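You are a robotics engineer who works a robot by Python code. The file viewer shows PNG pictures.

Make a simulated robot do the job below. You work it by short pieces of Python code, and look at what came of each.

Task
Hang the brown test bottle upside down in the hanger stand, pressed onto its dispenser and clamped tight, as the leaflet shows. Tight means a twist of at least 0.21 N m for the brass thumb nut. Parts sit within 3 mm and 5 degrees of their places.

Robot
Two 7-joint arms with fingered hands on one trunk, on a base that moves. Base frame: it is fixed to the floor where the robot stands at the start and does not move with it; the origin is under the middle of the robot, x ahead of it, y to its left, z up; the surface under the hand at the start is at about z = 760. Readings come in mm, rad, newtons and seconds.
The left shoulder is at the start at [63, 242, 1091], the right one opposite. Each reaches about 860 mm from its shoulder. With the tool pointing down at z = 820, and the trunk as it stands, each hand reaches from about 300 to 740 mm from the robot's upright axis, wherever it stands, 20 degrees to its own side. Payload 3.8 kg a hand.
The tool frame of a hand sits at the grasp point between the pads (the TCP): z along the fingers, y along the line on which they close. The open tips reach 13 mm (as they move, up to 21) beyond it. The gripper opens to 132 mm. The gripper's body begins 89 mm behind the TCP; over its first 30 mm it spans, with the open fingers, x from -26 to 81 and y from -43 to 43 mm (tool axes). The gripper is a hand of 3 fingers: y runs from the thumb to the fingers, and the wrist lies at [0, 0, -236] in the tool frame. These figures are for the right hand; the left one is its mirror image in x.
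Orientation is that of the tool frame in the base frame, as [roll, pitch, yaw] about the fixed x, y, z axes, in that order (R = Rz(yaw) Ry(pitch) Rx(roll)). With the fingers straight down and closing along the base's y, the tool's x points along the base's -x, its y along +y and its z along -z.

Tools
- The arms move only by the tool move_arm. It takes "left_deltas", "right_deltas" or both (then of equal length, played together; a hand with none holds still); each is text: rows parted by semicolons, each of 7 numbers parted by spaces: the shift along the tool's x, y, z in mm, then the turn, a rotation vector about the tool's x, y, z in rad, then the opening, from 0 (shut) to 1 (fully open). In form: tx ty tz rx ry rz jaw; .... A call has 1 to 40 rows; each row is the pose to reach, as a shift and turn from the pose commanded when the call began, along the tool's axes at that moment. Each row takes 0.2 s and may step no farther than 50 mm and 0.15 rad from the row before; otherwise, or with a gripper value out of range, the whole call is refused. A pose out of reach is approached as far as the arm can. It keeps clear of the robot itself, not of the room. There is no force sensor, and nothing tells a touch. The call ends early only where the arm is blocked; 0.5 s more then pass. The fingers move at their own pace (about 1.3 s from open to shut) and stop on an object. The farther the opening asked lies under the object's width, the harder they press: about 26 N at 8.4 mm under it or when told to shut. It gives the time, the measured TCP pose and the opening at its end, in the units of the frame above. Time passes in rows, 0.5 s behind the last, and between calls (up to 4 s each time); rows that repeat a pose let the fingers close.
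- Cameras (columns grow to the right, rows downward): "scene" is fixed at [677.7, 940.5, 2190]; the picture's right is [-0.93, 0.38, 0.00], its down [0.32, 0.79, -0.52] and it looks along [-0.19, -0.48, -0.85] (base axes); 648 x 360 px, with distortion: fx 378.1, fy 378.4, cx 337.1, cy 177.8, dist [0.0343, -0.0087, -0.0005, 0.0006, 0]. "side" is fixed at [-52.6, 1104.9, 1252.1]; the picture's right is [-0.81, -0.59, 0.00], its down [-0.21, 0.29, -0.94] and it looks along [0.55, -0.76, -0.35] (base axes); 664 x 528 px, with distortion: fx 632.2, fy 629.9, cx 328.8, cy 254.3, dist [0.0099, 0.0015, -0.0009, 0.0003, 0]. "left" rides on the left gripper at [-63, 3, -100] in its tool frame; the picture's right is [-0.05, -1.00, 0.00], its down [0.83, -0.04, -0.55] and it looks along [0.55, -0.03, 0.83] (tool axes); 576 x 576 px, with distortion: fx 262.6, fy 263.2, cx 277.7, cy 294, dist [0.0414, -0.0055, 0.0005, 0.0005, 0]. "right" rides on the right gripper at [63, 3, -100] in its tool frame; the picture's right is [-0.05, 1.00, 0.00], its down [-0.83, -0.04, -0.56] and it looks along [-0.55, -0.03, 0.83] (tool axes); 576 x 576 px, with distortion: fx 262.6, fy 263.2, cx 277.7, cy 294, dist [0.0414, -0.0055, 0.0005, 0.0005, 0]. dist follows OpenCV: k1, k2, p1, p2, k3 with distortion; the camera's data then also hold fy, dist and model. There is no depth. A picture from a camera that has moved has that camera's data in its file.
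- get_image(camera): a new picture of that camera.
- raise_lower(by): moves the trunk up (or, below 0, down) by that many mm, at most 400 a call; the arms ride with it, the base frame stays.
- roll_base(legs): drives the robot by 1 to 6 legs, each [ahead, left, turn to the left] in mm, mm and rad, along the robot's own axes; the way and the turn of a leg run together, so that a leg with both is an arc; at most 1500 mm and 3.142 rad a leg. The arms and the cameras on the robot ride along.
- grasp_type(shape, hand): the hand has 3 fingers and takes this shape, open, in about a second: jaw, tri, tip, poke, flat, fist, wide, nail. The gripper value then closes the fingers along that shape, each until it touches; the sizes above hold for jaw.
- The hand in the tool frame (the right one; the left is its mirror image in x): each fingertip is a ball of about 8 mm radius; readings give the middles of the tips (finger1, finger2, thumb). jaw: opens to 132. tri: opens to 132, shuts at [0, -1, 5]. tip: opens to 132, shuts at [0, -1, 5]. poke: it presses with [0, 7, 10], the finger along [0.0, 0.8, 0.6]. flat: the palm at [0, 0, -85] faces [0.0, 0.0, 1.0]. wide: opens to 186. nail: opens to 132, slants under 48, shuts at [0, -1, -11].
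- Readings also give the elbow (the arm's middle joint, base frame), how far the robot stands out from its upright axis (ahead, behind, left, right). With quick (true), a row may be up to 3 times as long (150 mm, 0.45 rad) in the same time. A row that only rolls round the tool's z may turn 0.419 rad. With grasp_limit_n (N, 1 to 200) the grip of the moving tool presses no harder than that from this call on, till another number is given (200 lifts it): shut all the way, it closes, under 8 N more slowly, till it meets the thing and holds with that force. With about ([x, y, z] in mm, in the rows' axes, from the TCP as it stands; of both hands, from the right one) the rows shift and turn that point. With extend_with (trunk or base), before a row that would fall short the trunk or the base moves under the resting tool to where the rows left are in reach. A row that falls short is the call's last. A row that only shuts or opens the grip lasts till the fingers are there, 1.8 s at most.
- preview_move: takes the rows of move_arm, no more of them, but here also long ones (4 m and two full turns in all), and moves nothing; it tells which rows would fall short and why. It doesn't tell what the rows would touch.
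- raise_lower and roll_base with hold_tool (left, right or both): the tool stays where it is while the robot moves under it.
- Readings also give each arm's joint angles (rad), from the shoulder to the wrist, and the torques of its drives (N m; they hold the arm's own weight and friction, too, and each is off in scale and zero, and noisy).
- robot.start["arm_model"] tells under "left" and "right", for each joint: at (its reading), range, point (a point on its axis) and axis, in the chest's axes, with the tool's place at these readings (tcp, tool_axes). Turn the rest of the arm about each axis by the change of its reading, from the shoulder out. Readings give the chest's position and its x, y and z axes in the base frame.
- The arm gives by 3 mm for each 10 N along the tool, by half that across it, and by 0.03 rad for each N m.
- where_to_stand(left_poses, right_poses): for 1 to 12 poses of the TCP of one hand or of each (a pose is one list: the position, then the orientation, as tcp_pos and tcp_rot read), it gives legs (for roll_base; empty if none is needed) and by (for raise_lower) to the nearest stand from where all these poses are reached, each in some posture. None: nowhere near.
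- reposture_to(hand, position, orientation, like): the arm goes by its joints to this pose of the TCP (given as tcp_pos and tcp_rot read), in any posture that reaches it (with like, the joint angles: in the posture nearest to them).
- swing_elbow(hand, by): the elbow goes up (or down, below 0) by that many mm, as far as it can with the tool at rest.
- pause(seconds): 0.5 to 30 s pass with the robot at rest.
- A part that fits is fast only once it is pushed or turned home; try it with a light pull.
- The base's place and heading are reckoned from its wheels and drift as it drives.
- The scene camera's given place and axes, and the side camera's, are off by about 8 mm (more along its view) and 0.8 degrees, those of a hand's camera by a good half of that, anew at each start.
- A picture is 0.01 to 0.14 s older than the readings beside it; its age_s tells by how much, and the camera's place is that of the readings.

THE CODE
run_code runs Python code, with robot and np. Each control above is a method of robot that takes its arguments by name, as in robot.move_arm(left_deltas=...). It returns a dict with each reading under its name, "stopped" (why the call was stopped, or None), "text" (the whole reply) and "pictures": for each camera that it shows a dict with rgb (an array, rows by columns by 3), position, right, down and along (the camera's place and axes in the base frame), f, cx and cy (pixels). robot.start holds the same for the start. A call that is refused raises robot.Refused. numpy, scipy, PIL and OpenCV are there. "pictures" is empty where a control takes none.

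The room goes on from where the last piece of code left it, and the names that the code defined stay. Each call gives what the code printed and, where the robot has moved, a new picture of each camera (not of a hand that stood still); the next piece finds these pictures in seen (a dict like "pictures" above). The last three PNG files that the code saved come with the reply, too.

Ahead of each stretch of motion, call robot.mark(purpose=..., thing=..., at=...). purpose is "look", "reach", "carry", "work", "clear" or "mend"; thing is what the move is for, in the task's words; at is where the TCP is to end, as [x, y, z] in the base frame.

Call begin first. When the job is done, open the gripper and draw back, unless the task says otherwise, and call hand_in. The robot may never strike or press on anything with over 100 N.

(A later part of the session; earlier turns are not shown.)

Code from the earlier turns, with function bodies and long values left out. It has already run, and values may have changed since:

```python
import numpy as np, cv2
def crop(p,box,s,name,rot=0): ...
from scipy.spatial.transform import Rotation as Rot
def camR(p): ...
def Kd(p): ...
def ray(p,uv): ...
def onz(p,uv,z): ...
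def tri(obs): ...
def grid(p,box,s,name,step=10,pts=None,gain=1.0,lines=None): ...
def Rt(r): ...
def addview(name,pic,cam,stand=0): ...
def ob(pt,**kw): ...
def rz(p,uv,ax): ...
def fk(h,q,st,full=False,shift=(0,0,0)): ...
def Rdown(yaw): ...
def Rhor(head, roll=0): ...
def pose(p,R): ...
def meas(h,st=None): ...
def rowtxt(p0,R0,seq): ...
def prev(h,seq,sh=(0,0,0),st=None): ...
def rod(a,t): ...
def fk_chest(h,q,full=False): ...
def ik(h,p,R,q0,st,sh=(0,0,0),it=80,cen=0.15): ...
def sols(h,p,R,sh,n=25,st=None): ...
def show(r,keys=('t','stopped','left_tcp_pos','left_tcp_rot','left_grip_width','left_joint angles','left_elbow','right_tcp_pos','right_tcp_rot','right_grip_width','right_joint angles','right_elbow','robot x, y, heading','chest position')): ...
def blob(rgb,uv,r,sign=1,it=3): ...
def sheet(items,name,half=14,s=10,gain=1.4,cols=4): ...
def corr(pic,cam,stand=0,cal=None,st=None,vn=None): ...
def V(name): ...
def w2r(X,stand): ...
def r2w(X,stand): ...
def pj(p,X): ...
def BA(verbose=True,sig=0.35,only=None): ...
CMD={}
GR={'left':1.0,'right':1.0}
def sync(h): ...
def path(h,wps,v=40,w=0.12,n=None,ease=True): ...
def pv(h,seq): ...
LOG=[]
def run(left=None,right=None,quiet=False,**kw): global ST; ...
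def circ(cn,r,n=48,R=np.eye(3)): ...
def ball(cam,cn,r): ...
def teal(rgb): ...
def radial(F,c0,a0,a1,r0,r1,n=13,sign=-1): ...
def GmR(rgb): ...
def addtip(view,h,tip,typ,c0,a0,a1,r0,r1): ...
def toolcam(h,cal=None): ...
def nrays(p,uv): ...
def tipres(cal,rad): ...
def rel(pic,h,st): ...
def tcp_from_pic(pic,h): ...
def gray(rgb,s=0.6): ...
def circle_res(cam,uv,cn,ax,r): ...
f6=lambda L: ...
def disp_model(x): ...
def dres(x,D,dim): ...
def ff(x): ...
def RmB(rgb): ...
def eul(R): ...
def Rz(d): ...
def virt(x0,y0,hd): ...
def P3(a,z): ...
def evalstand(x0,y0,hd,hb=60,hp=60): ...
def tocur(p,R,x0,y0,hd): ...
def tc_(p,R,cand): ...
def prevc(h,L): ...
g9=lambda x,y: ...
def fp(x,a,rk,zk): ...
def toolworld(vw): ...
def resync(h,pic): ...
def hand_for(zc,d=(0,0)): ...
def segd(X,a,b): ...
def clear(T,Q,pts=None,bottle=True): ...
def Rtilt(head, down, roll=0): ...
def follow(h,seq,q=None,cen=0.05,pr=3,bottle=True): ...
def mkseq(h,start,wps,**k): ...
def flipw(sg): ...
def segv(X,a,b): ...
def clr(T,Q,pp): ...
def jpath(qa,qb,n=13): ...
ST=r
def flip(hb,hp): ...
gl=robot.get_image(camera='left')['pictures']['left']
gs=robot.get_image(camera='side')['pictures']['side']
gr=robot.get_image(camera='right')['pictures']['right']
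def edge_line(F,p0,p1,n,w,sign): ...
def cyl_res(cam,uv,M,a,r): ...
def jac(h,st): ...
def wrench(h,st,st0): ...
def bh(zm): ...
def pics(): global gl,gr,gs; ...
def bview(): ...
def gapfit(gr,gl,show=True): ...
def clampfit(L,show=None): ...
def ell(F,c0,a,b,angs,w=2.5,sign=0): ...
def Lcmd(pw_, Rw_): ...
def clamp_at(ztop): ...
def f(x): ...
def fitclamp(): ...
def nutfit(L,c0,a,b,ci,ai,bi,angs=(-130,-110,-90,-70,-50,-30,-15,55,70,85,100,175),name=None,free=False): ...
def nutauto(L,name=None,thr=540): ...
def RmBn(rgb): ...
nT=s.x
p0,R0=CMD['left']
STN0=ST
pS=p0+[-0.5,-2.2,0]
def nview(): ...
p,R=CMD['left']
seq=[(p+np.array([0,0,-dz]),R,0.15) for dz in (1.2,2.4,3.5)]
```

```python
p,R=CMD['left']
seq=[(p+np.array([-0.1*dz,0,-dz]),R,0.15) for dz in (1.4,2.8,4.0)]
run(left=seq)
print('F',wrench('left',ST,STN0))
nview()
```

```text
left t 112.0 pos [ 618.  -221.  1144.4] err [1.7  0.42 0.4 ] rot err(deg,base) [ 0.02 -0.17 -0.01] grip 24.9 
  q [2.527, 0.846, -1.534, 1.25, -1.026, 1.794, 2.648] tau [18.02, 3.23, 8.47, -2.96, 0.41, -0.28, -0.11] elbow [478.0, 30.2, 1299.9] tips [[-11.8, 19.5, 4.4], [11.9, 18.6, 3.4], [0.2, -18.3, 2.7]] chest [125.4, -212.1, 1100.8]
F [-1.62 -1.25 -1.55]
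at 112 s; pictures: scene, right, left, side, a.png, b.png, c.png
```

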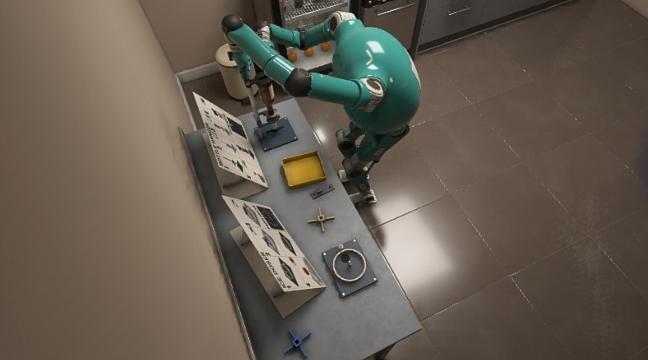

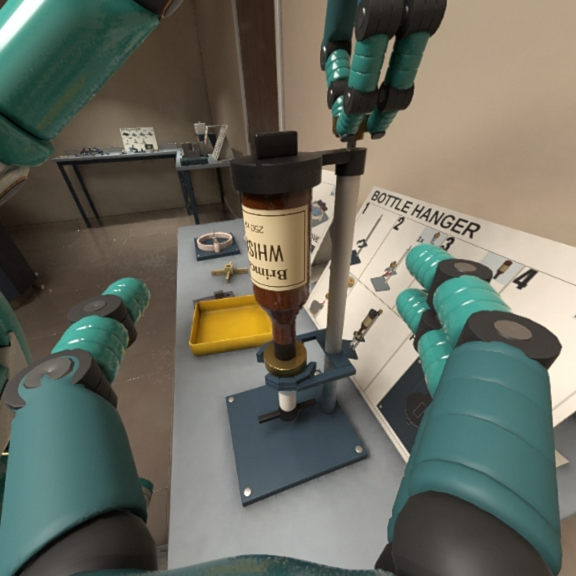

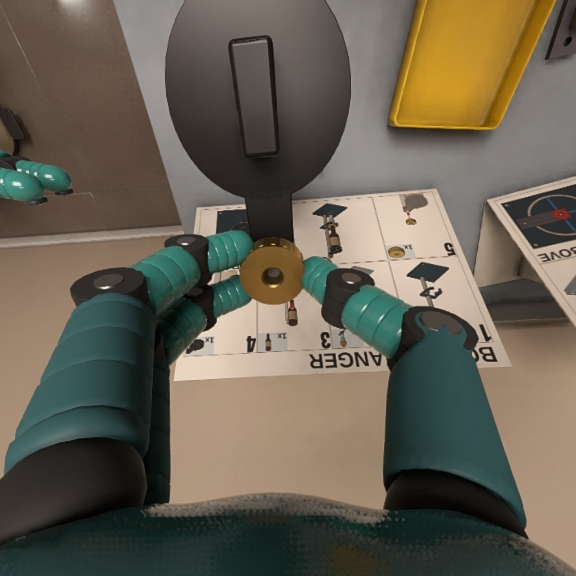

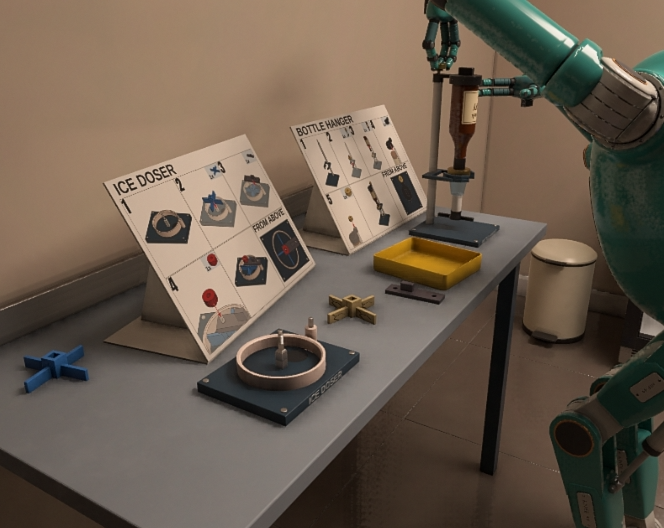

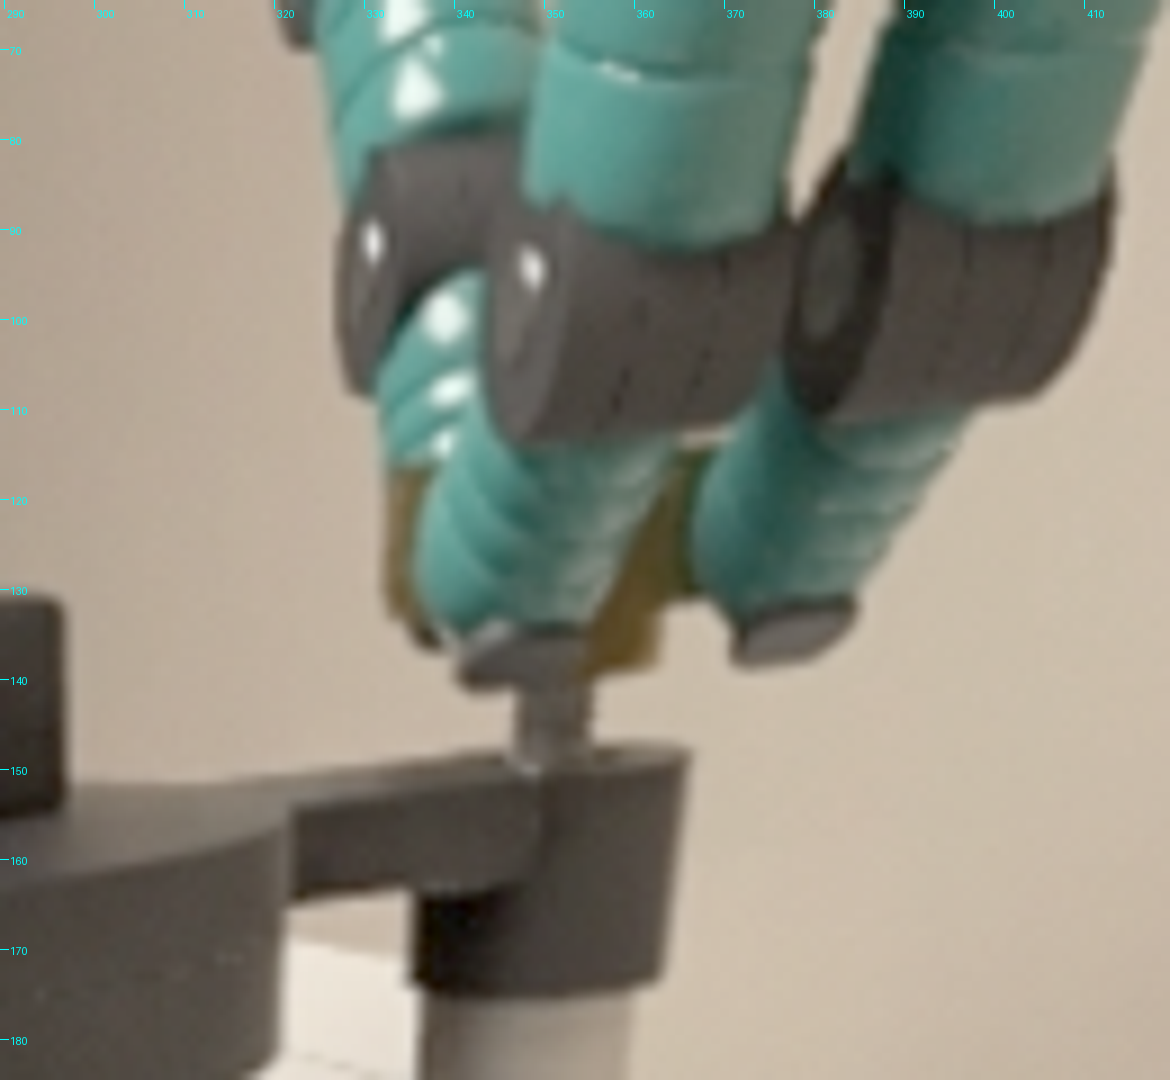

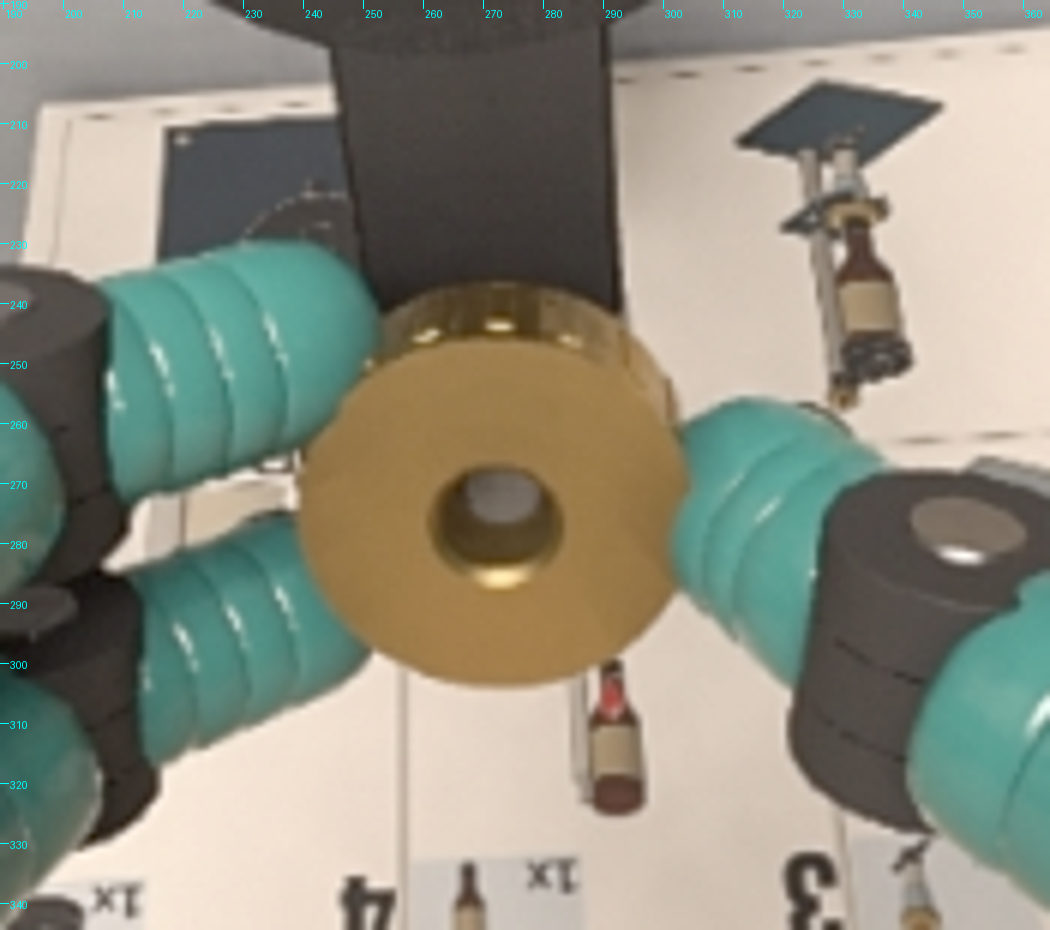

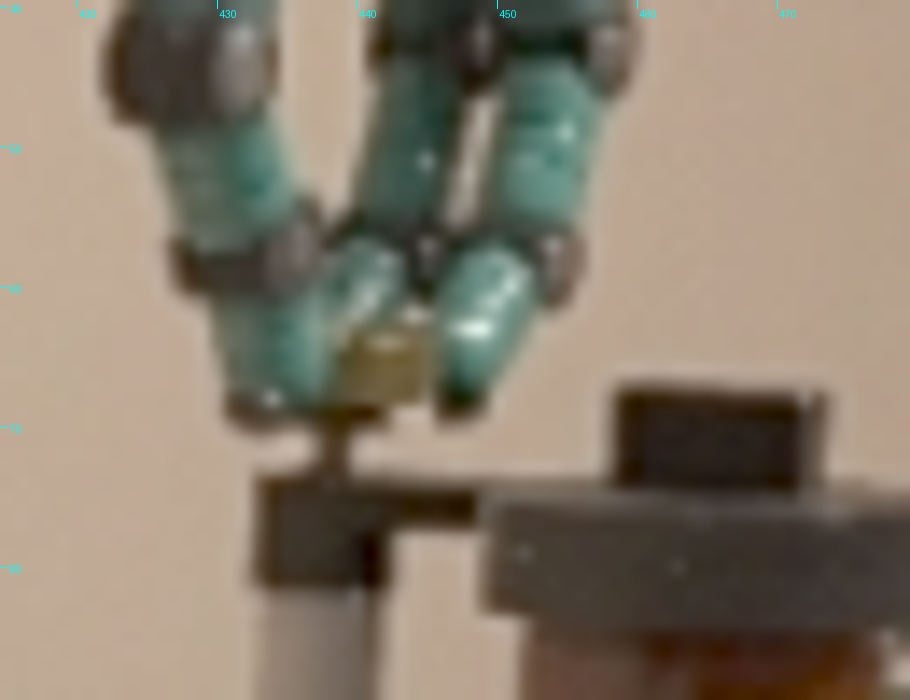

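```python
p,R=CMD['left']
seq=[(p+np.array([0,-0.1*dz,-dz]),R,0.15) for dz in (1.0,2.0,3.0)]
run(left=seq)
print('F',wrench('left',ST,STN0))
nview()
```

```text
left t 112.8 pos [ 619.2 -222.4 1142.9] err [ 2.9  -0.68  1.9 ] rot err(deg,base) [-0.11 -0.28 -0.01] grip 25.1 
  q [2.524, 0.85, -1.534, 1.255, -1.028, 1.787, 2.649] tau [16.03, 1.19, 7.48, -2.67, 0.51, -0.35, -0.15] elbow [477.8, 28.6, 1300.5] tips [[-12.1, 18.1, 4.6], [11.9, 18.6, 3.4], [0.3, -19.2, 3.1]] chest [125.2, -212.0, 1100.9]
F [-1.91 -1.97 -6.28]
at 113 s; pictures: scene, right, side, a.png, b.png, c.png
```

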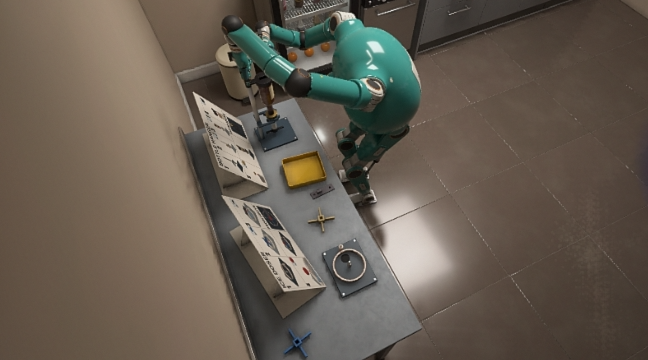

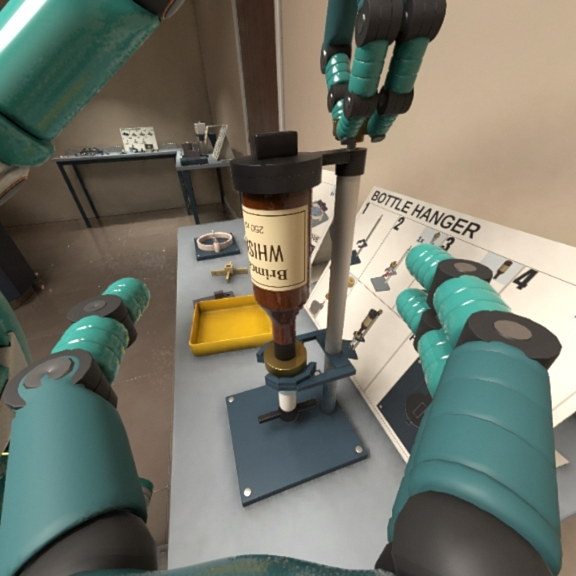

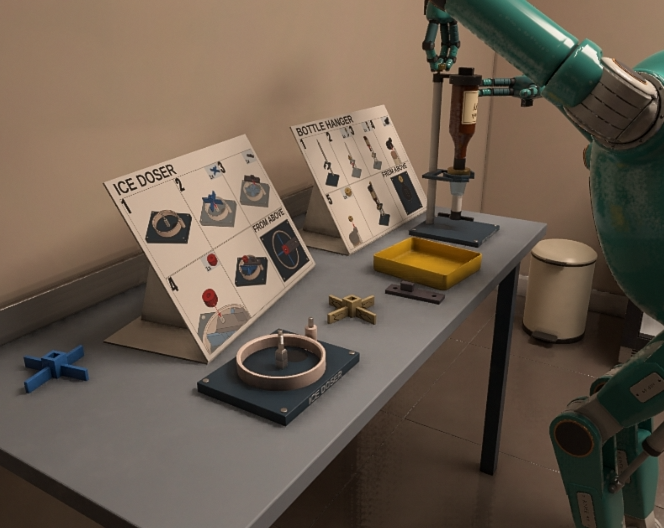

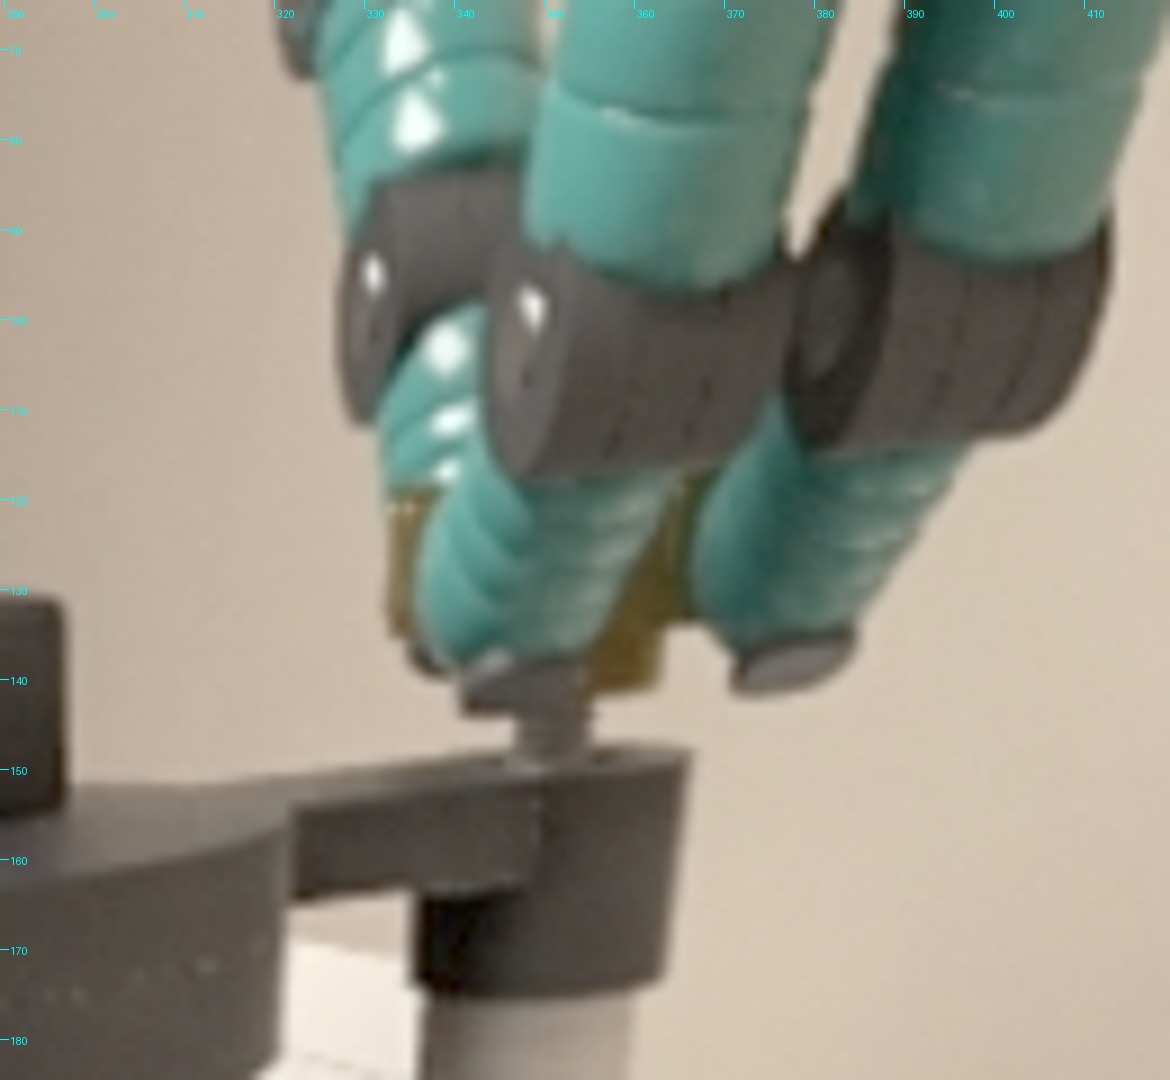

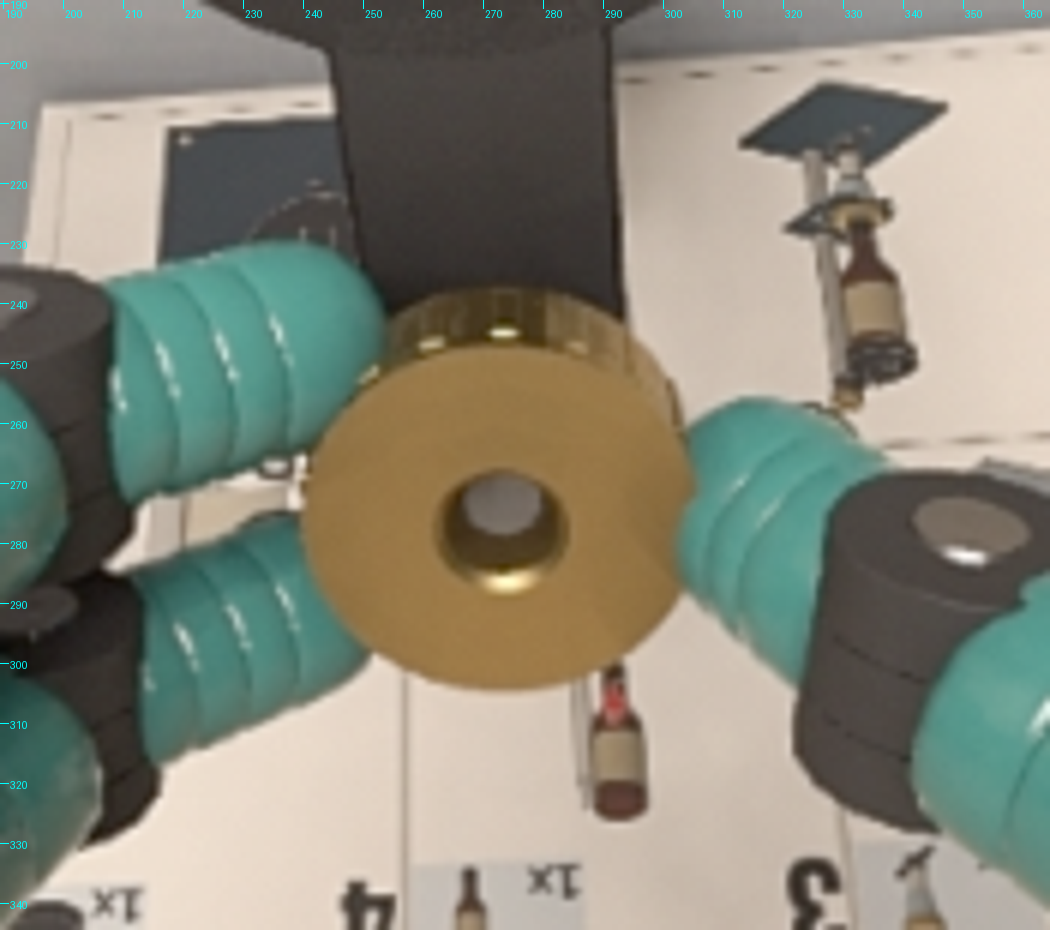

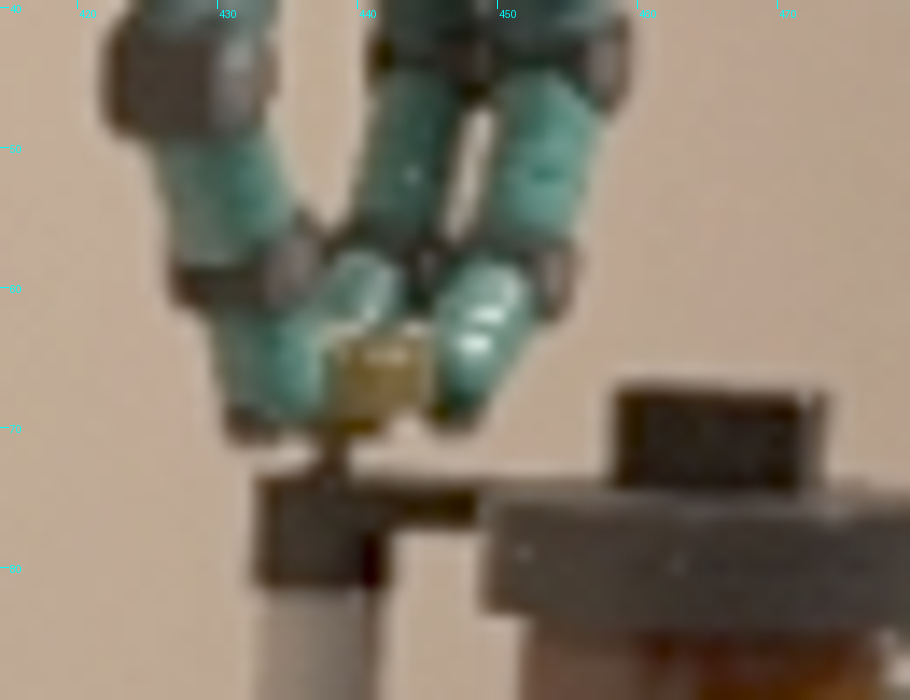

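```python
print(nT)
def rollrows(angs,dz,g):
    return '; '.join(f'0 0 {z:.2f} 0 0 {a:.4f} {gg:.4f}' for a,z,gg in zip(angs,dz,g))
angs=np.arange(1,15)*0.38
for kw in ({},{'about':[0,2.7,0]}):
    for dz in (0*angs,angs*0.2):
        try:
            print(kw,robot.preview_move(left_deltas=rollrows(angs,dz,[0.15]*14),**kw)['text'][:600])
        except Exception as e: print(kw,'ERR',e)
```

```text
[ 0.2   2.87 -0.32]
{} every row is in reach
left fingertips at the last pose, as now bent (base frame): [[625.0, -243.0, 1137.0], [641.0, -224.0, 1137.0], [603.0, -210.0, 1138.0]]
{} every row is in reach
left fingertips at the last pose, as now bent (base frame): [[625.0, -243.0, 1136.0], [641.0, -224.0, 1136.0], [603.0, -210.0, 1137.0]]
{'about': [0, 2.7, 0]} every row is in reach
left fingertips at the last pose, as now bent (base frame): [[622.0, -244.0, 1137.0], [638.0, -225.0, 1137.0], [601.0, -211.0, 1138.0]]
{'about': [0, 2.7, 0]} every row is in reach
left fingertips at the last pose, as now bent (base frame): [[622.0, -244.0, 1136.0], [638.0, -225.0, 1136.0], [601.0, -211.0, 1137.0]]
at 113 s; pictures: scene, side
```

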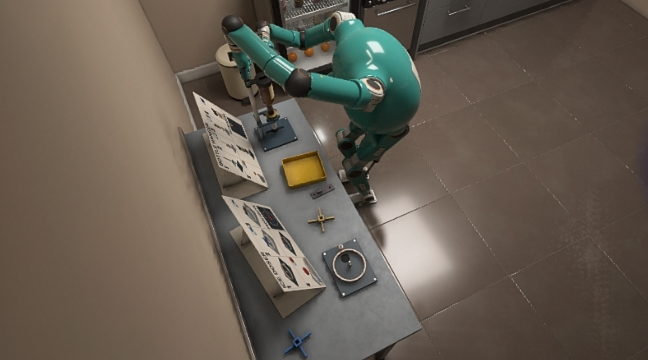

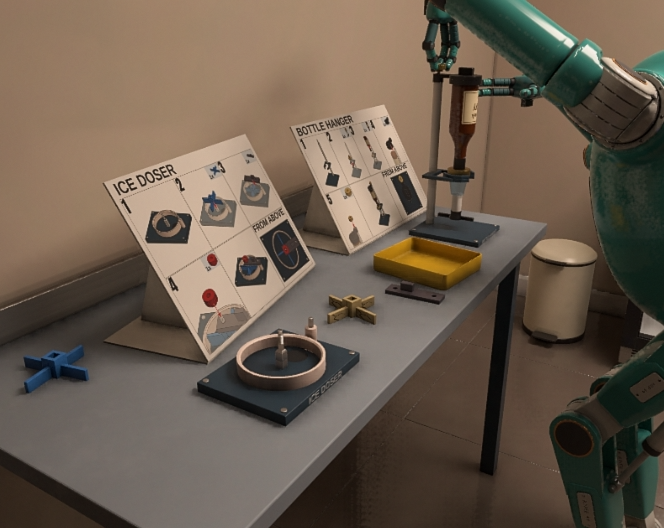

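```python
def nfit(name=None):
    return nutfit(gl,(273,276),33,29,(273,277.5),11,10,name=name)
print('nut in tool',nfit())
def prof(ang,step):
    N=int(np.ceil(abs(ang)/step))+1
    while True:
        w=np.ones(N)
        if N>=4: w[0]=.5; w[-1]=.35; w[-2]=.75
        s=np.cumsum(w)/w.sum()
        if np.max(np.abs(np.diff(np.r_[0,s])))*abs(ang)<=step: return s
        N+=1
def rolls(items,ab,**kw):
    """items: list of (shift xyz in tool axes at call start, roll angle, grip); about the point ab"""
    global ST
    txt='; '.join(f'{d[0]:.2f} {d[1]:.2f} {d[2]:.2f} 0 0 {a:.4f} {g:.4f}' for d,a,g in items)
    r=robot.move_arm(left_deltas=txt,about=[float(x) for x in ab],**kw); ST=r; LOG.append(r)
    p,R=CMD['left']; d,a,g=items[-1]; R2=R@Rot.from_rotvec([0,0,a]).as_matrix(); ab=np.array(ab,float)
    CMD['left']=(p+R@(ab+np.array(d))-R2@ab,R2); GR['left']=g
    pm,Rm=meas('left')
    print('t',r['t'],'pos',pm,'err',pm-CMD['left'][0],'rot err',np.degrees(Rot.from_matrix(Rm@R2.T).as_rotvec()),'grip',r['left_grip_width'],'\n q',r['left_joint angles'],'tau',r['left_joint torques'],'tips',r['left_fingertips'],'\n F',wrench('left',r,STN0),'axis',pm+Rm@ab,'stopped',r['stopped'])
    return r
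AB=np.array([0,2.6,0])
robot.mark(purpose='work',thing='brass thumb nut',at=[616.5,-227,1140.5])
try:
    s=prof(np.pi,0.26); rolls([((0,0,0.3*x),np.pi*x,0.15) for x in s],AB)
except robot.Refused as e:
    print('refused',e)
    s=prof(np.pi,0.148); rolls([((0,0,0.3*x),np.pi*x,0.15) for x in s],AB)
nview(); print('nut in tool',nfit())
```

```text
Traceback (most recent call last):
  File "code92", line 3, in <module>
    print('nut in tool',nfit())
                        ~~~~^^
  File "code92", line 2, in nfit
    return nutfit(gl,(273,276),33,29,(273,277.5),11,10,name=name)
  File "code80", line 3, in nutfit
    G=gray(L); oe=ell(G,c0,a,b,angs,3.5,-1); ie=ell(G,ci,ai,bi,range(0,360,30),2.5,1)
  File "code24", line 3, in gray
    def gray(rgb,s=0.6): return cv2.GaussianBlur(rgb.astype(np.float32).mean(2),(0,0),s)
                                                 ^^^^^^^^^^
AttributeError: 'dict' object has no attribute 'astype'
at 113 s; pictures: none, as the robot has not moved
```

```python
def nfit(name=None):
    return nutfit(gl['rgb'],(273,276),33,29,(273,277.5),11,10,name=name)
print('nut in tool',nfit())
def prof(ang,step):
    N=int(np.ceil(abs(ang)/step))+1
    while True:
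        w=np.ones(N)
        if N>=4: w[0]=.5; w[-1]=.35; w[-2]=.75
        s=np.cumsum(w)/w.sum()
        if np.max(np.abs(np.diff(np.r_[0,s])))*abs(ang)<=step: return s
        N+=1
def rolls(items,ab,**kw):
    """items: list of (shift xyz in tool axes at call start, roll angle, grip); about the point ab"""
    global ST
    txt='; '.join(f'{d[0]:.2f} {d[1]:.2f} {d[2]:.2f} 0 0 {a:.4f} {g:.4f}' for d,a,g in items)
    r=robot.move_arm(left_deltas=txt,about=[float(x) for x in ab],**kw); ST=r; LOG.append(r)
    p,R=CMD['left']; d,a,g=items[-1]; R2=R@Rot.from_rotvec([0,0,a]).as_matrix(); ab=np.array(ab,float)
    CMD['left']=(p+R@(ab+np.array(d))-R2@ab,R2); GR['left']=g
    pm,Rm=meas('left')
    print('t',r['t'],'pos',pm,'err',pm-CMD['left'][0],'rot err',np.degrees(Rot.from_matrix(Rm@R2.T).as_rotvec()),'grip',r['left_grip_width'],'\n q',r['left_joint angles'],'tau',r['left_joint torques'],'tips',r['left_fingertips'],'\n F',wrench('left',r,STN0),'axis',pm+Rm@ab,'stopped',r['stopped'])
    return r
AB=np.array([0,2.6,0])
robot.mark(purpose='work',thing='brass thumb nut',at=[616.5,-227,1140.5])
try:
    s=prof(np.pi,0.26); rolls([((0,0,0.3*x),np.pi*x,0.15) for x in s],AB)
except robot.Refused as e:
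    print('refused',e)
    s=prof(np.pi,0.148); rolls([((0,0,0.3*x),np.pi*x,0.15) for x in s],AB)
nview(); print('nut in tool',nfit())
```

```text
nut in tool (array([-0.74,  2.63, -3.05]), array([ 0.09, -0.09]), np.float64(30.0))
t 116.1 pos [ 616.8 -226.7 1142.3] err [0.86 0.21 1.6 ] rot err [ 0.08 -0.12 -0.33] grip 25.7 
 q [2.44, 0.826, -1.384, 1.244, -1.121, 1.861, -0.456] tau [17.69, 3.12, 8.17, -2.5, 0.1, -1.35, -0.18] tips [[-12.5, 19.3, 4.3], [11.9, 18.6, 3.4], [0.3, -18.4, 3.2]] 
 F [ 1.24 -4.66 -2.9 ] axis [ 617.   -224.11 1142.3 ] stopped None
nut in tool (array([ 0.03,  3.44, -1.66]), array([ 0.04, -0.  ]), np.float64(9.0))
at 116 s; pictures: scene, right, left, side, a.png, b.png, c.png
```

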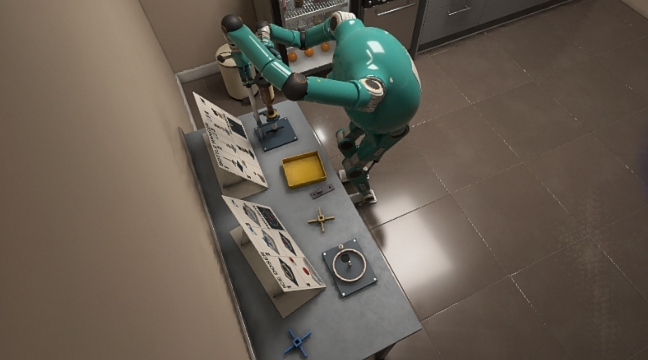

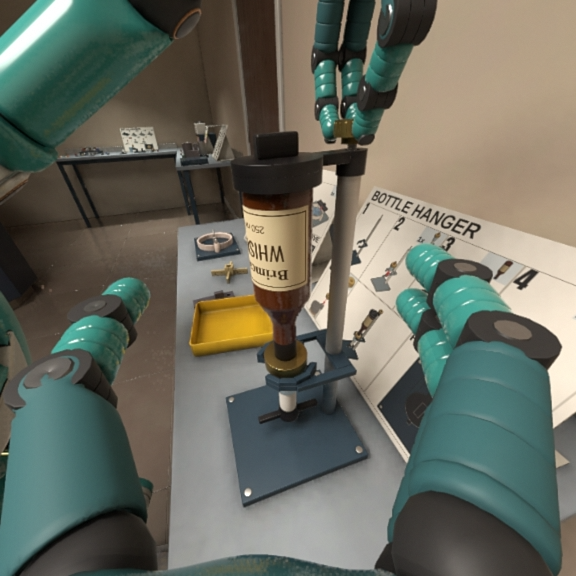

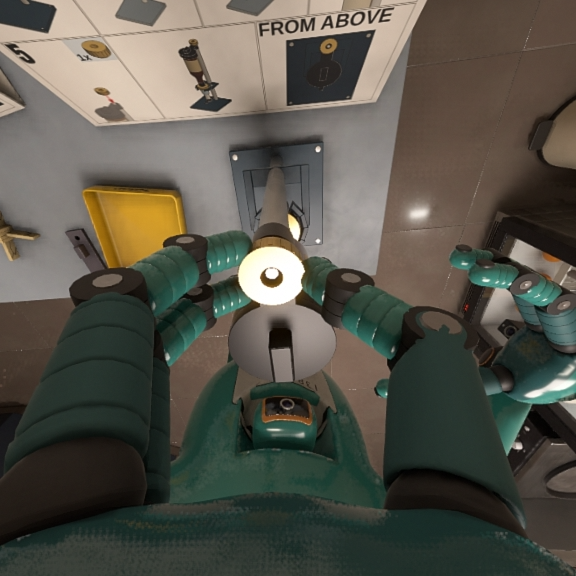

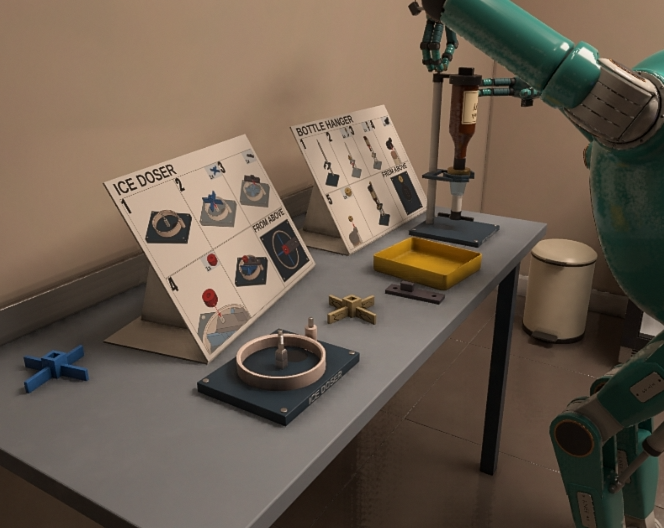

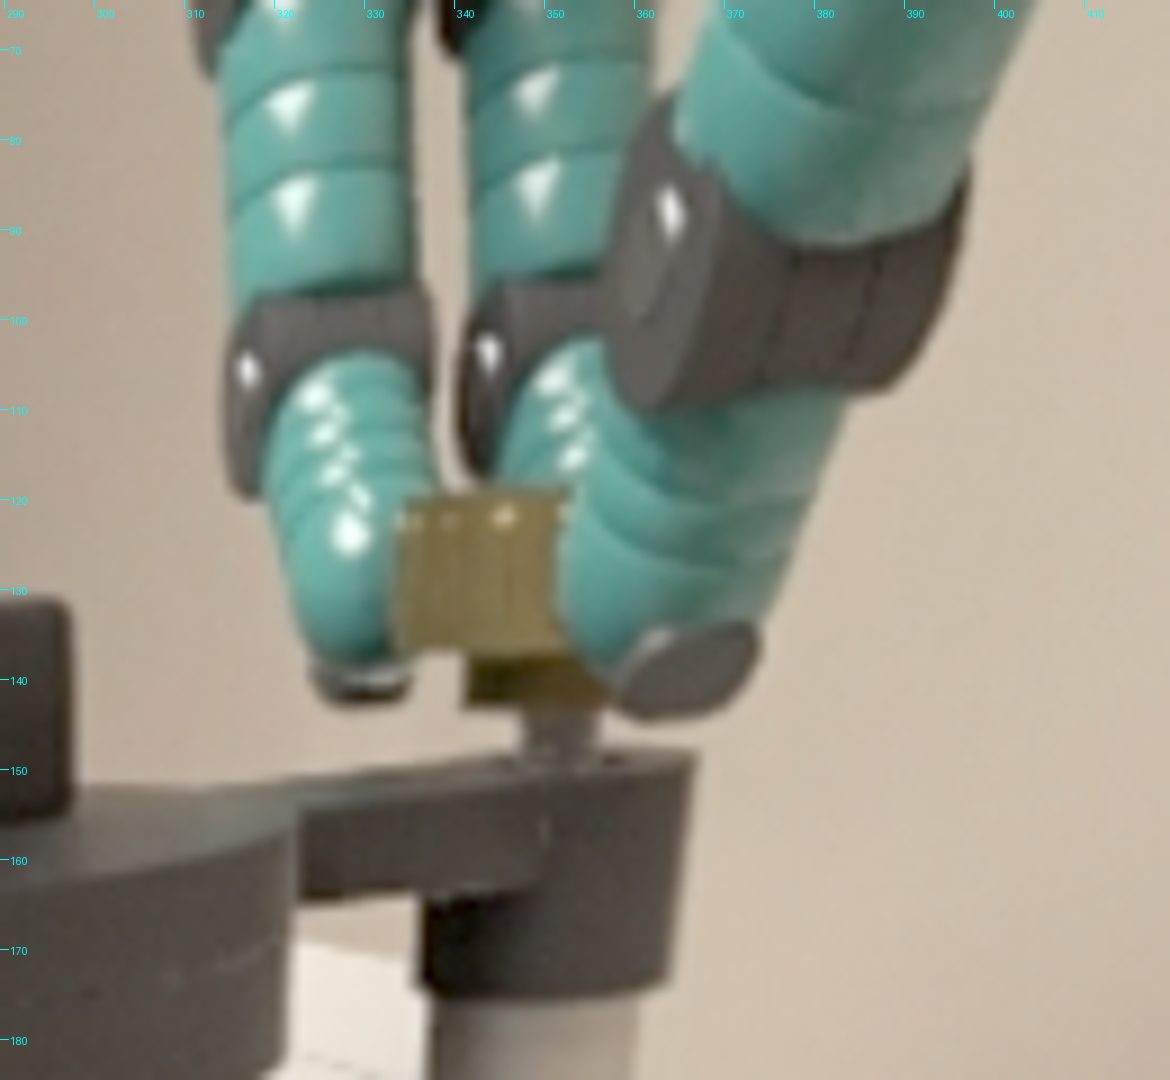

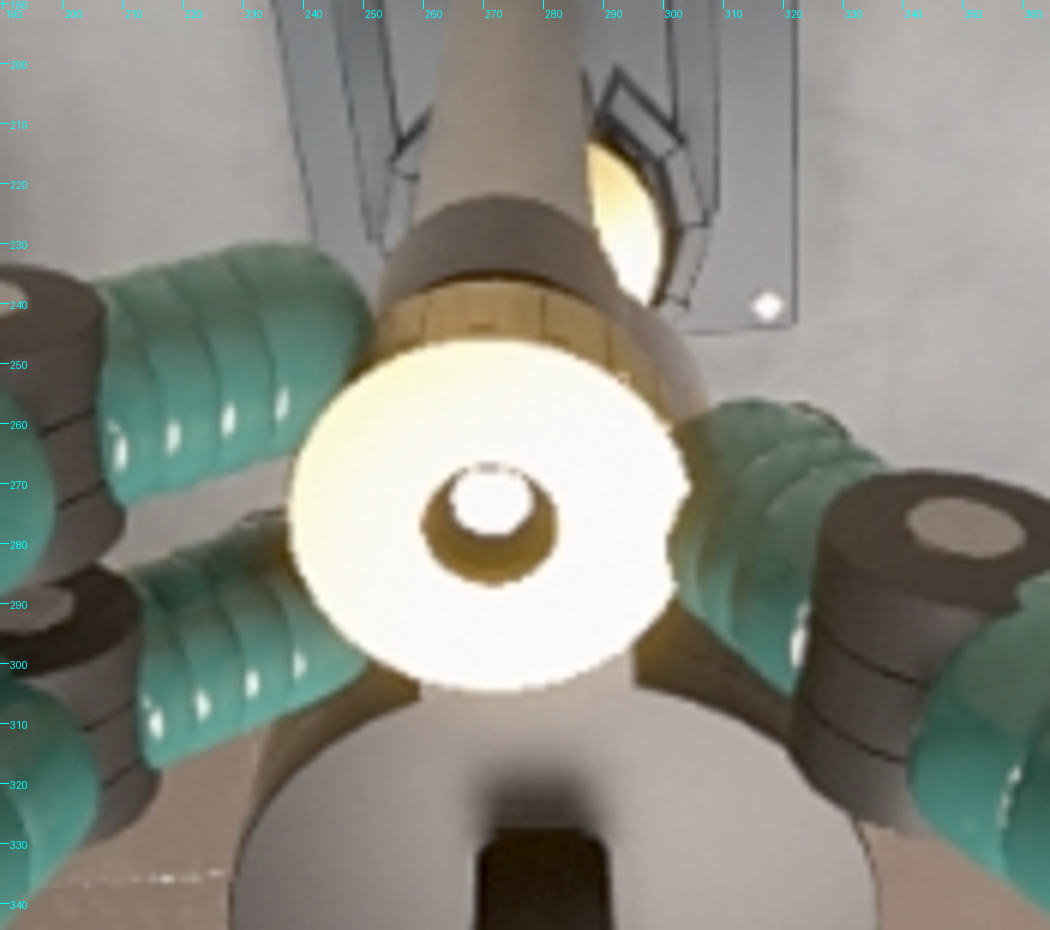

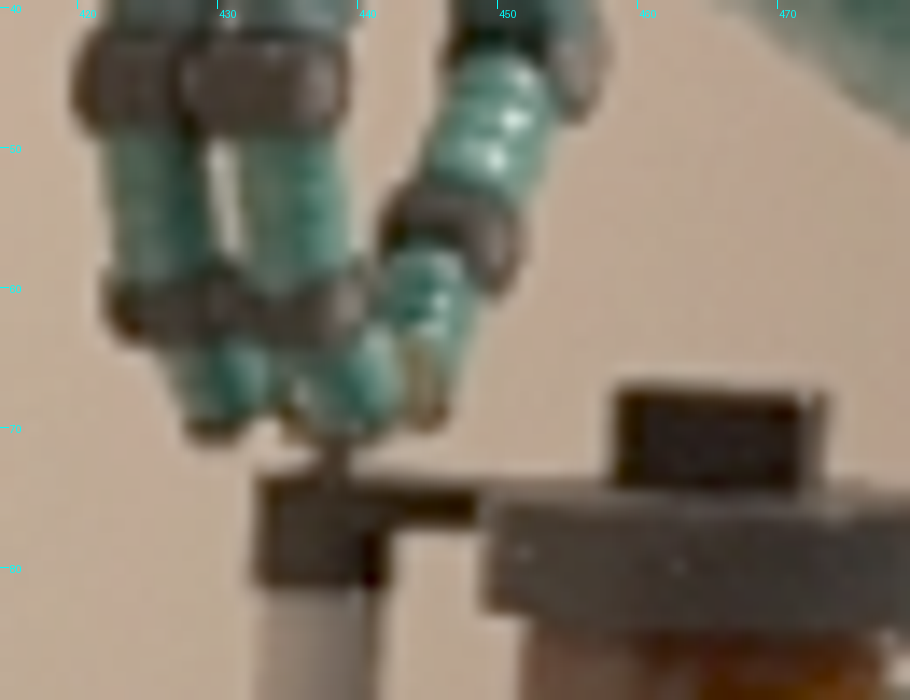

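```python
KP=1.25/(2*np.pi)
def yaw_now():
    R=CMD['left'][1]; return np.degrees(np.arctan2(-R[0,1],R[1,1]))
def cycle(a_fwd,a_back,z_regrip,dxy=(0,0),dz_fwd=None,gopen=0.27,gshut=0.15,step=0.30,stepb=0.38):
    p,R=CMD['left']; it=[]
    d0=R.T@np.array([dxy[0],dxy[1],0.]); zf=KP*a_fwd if dz_fwd is None else dz_fwd
    if a_fwd>0:
        for x in prof(a_fwd,step): it.append(((d0[0]*min(1,3*x),d0[1]*min(1,3*x),zf*x),a_fwd*x,GR['left']))
    if a_back>0:
        it.append(((d0[0],d0[1],zf),a_fwd,gopen))
        zr=p[2]-z_regrip
        for x in prof(a_back,stepb): it.append(((d0[0],d0[1],zf+(zr-zf)*min(1,4*x)),a_fwd-a_back*x,gopen))
        it.append(((d0[0],d0[1],zr),a_fwd-a_back,gshut))
    return it
print('yaw',yaw_now(),CMD['left'][0])
it=cycle(2.3,5.5,1144.0,dxy=(0,0.5),dz_fwd=0.0)
print(len(it))
txt='; '.join(f'{d[0]:.2f} {d[1]:.2f} {d[2]:.2f} 0 0 {a:.4f} {g:.4f}' for d,a,g in it)
t=robot.preview_move(left_deltas=txt,about=[0,2.6,0])['text']; print(t)
if t.startswith('every row'):
    robot.mark(purpose='work',thing='brass thumb nut',at=[616.5,-221.2,1144])
    rolls(it,AB)
    nview(); print('nut in tool',nfit(),'yaw',yaw_now())
```

```text
yaw -4.000000000000006 [ 615.94 -226.91 1140.7 ]
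28
every row is in reach
left fingertips at the last pose, as now bent (base frame): [[606.0, -240.0, 1140.0], [630.0, -241.0, 1140.0], [618.0, -203.0, 1141.0]]
t 123.4 pos [ 616.9 -222.1 1142.2] err [ 0.75 -0.88 -1.8 ] rot err [ 0.26 -0.12  0.31] grip 25.2 
 q [2.773, 0.799, -2.0, 1.25, -0.73, 1.599, 2.55] tau [17.49, 4.37, 6.93, -6.63, 0.02, -0.29, -0.13] tips [[-12.3, 17.9, 3.9], [12.8, 17.9, 4.2], [-0.2, -19.9, 3.2]] 
 F [ 1.09 -0.04 -0.38] axis [ 616.88 -224.7  1142.19] stopped None
nut in tool (array([3.17, 2.04, 3.7 ]), array([-0.08,  0.03]), np.float64(20.6)) yaw 179.34649444186343
at 123 s; pictures: scene, left, side, a.png, b.png, c.png
```

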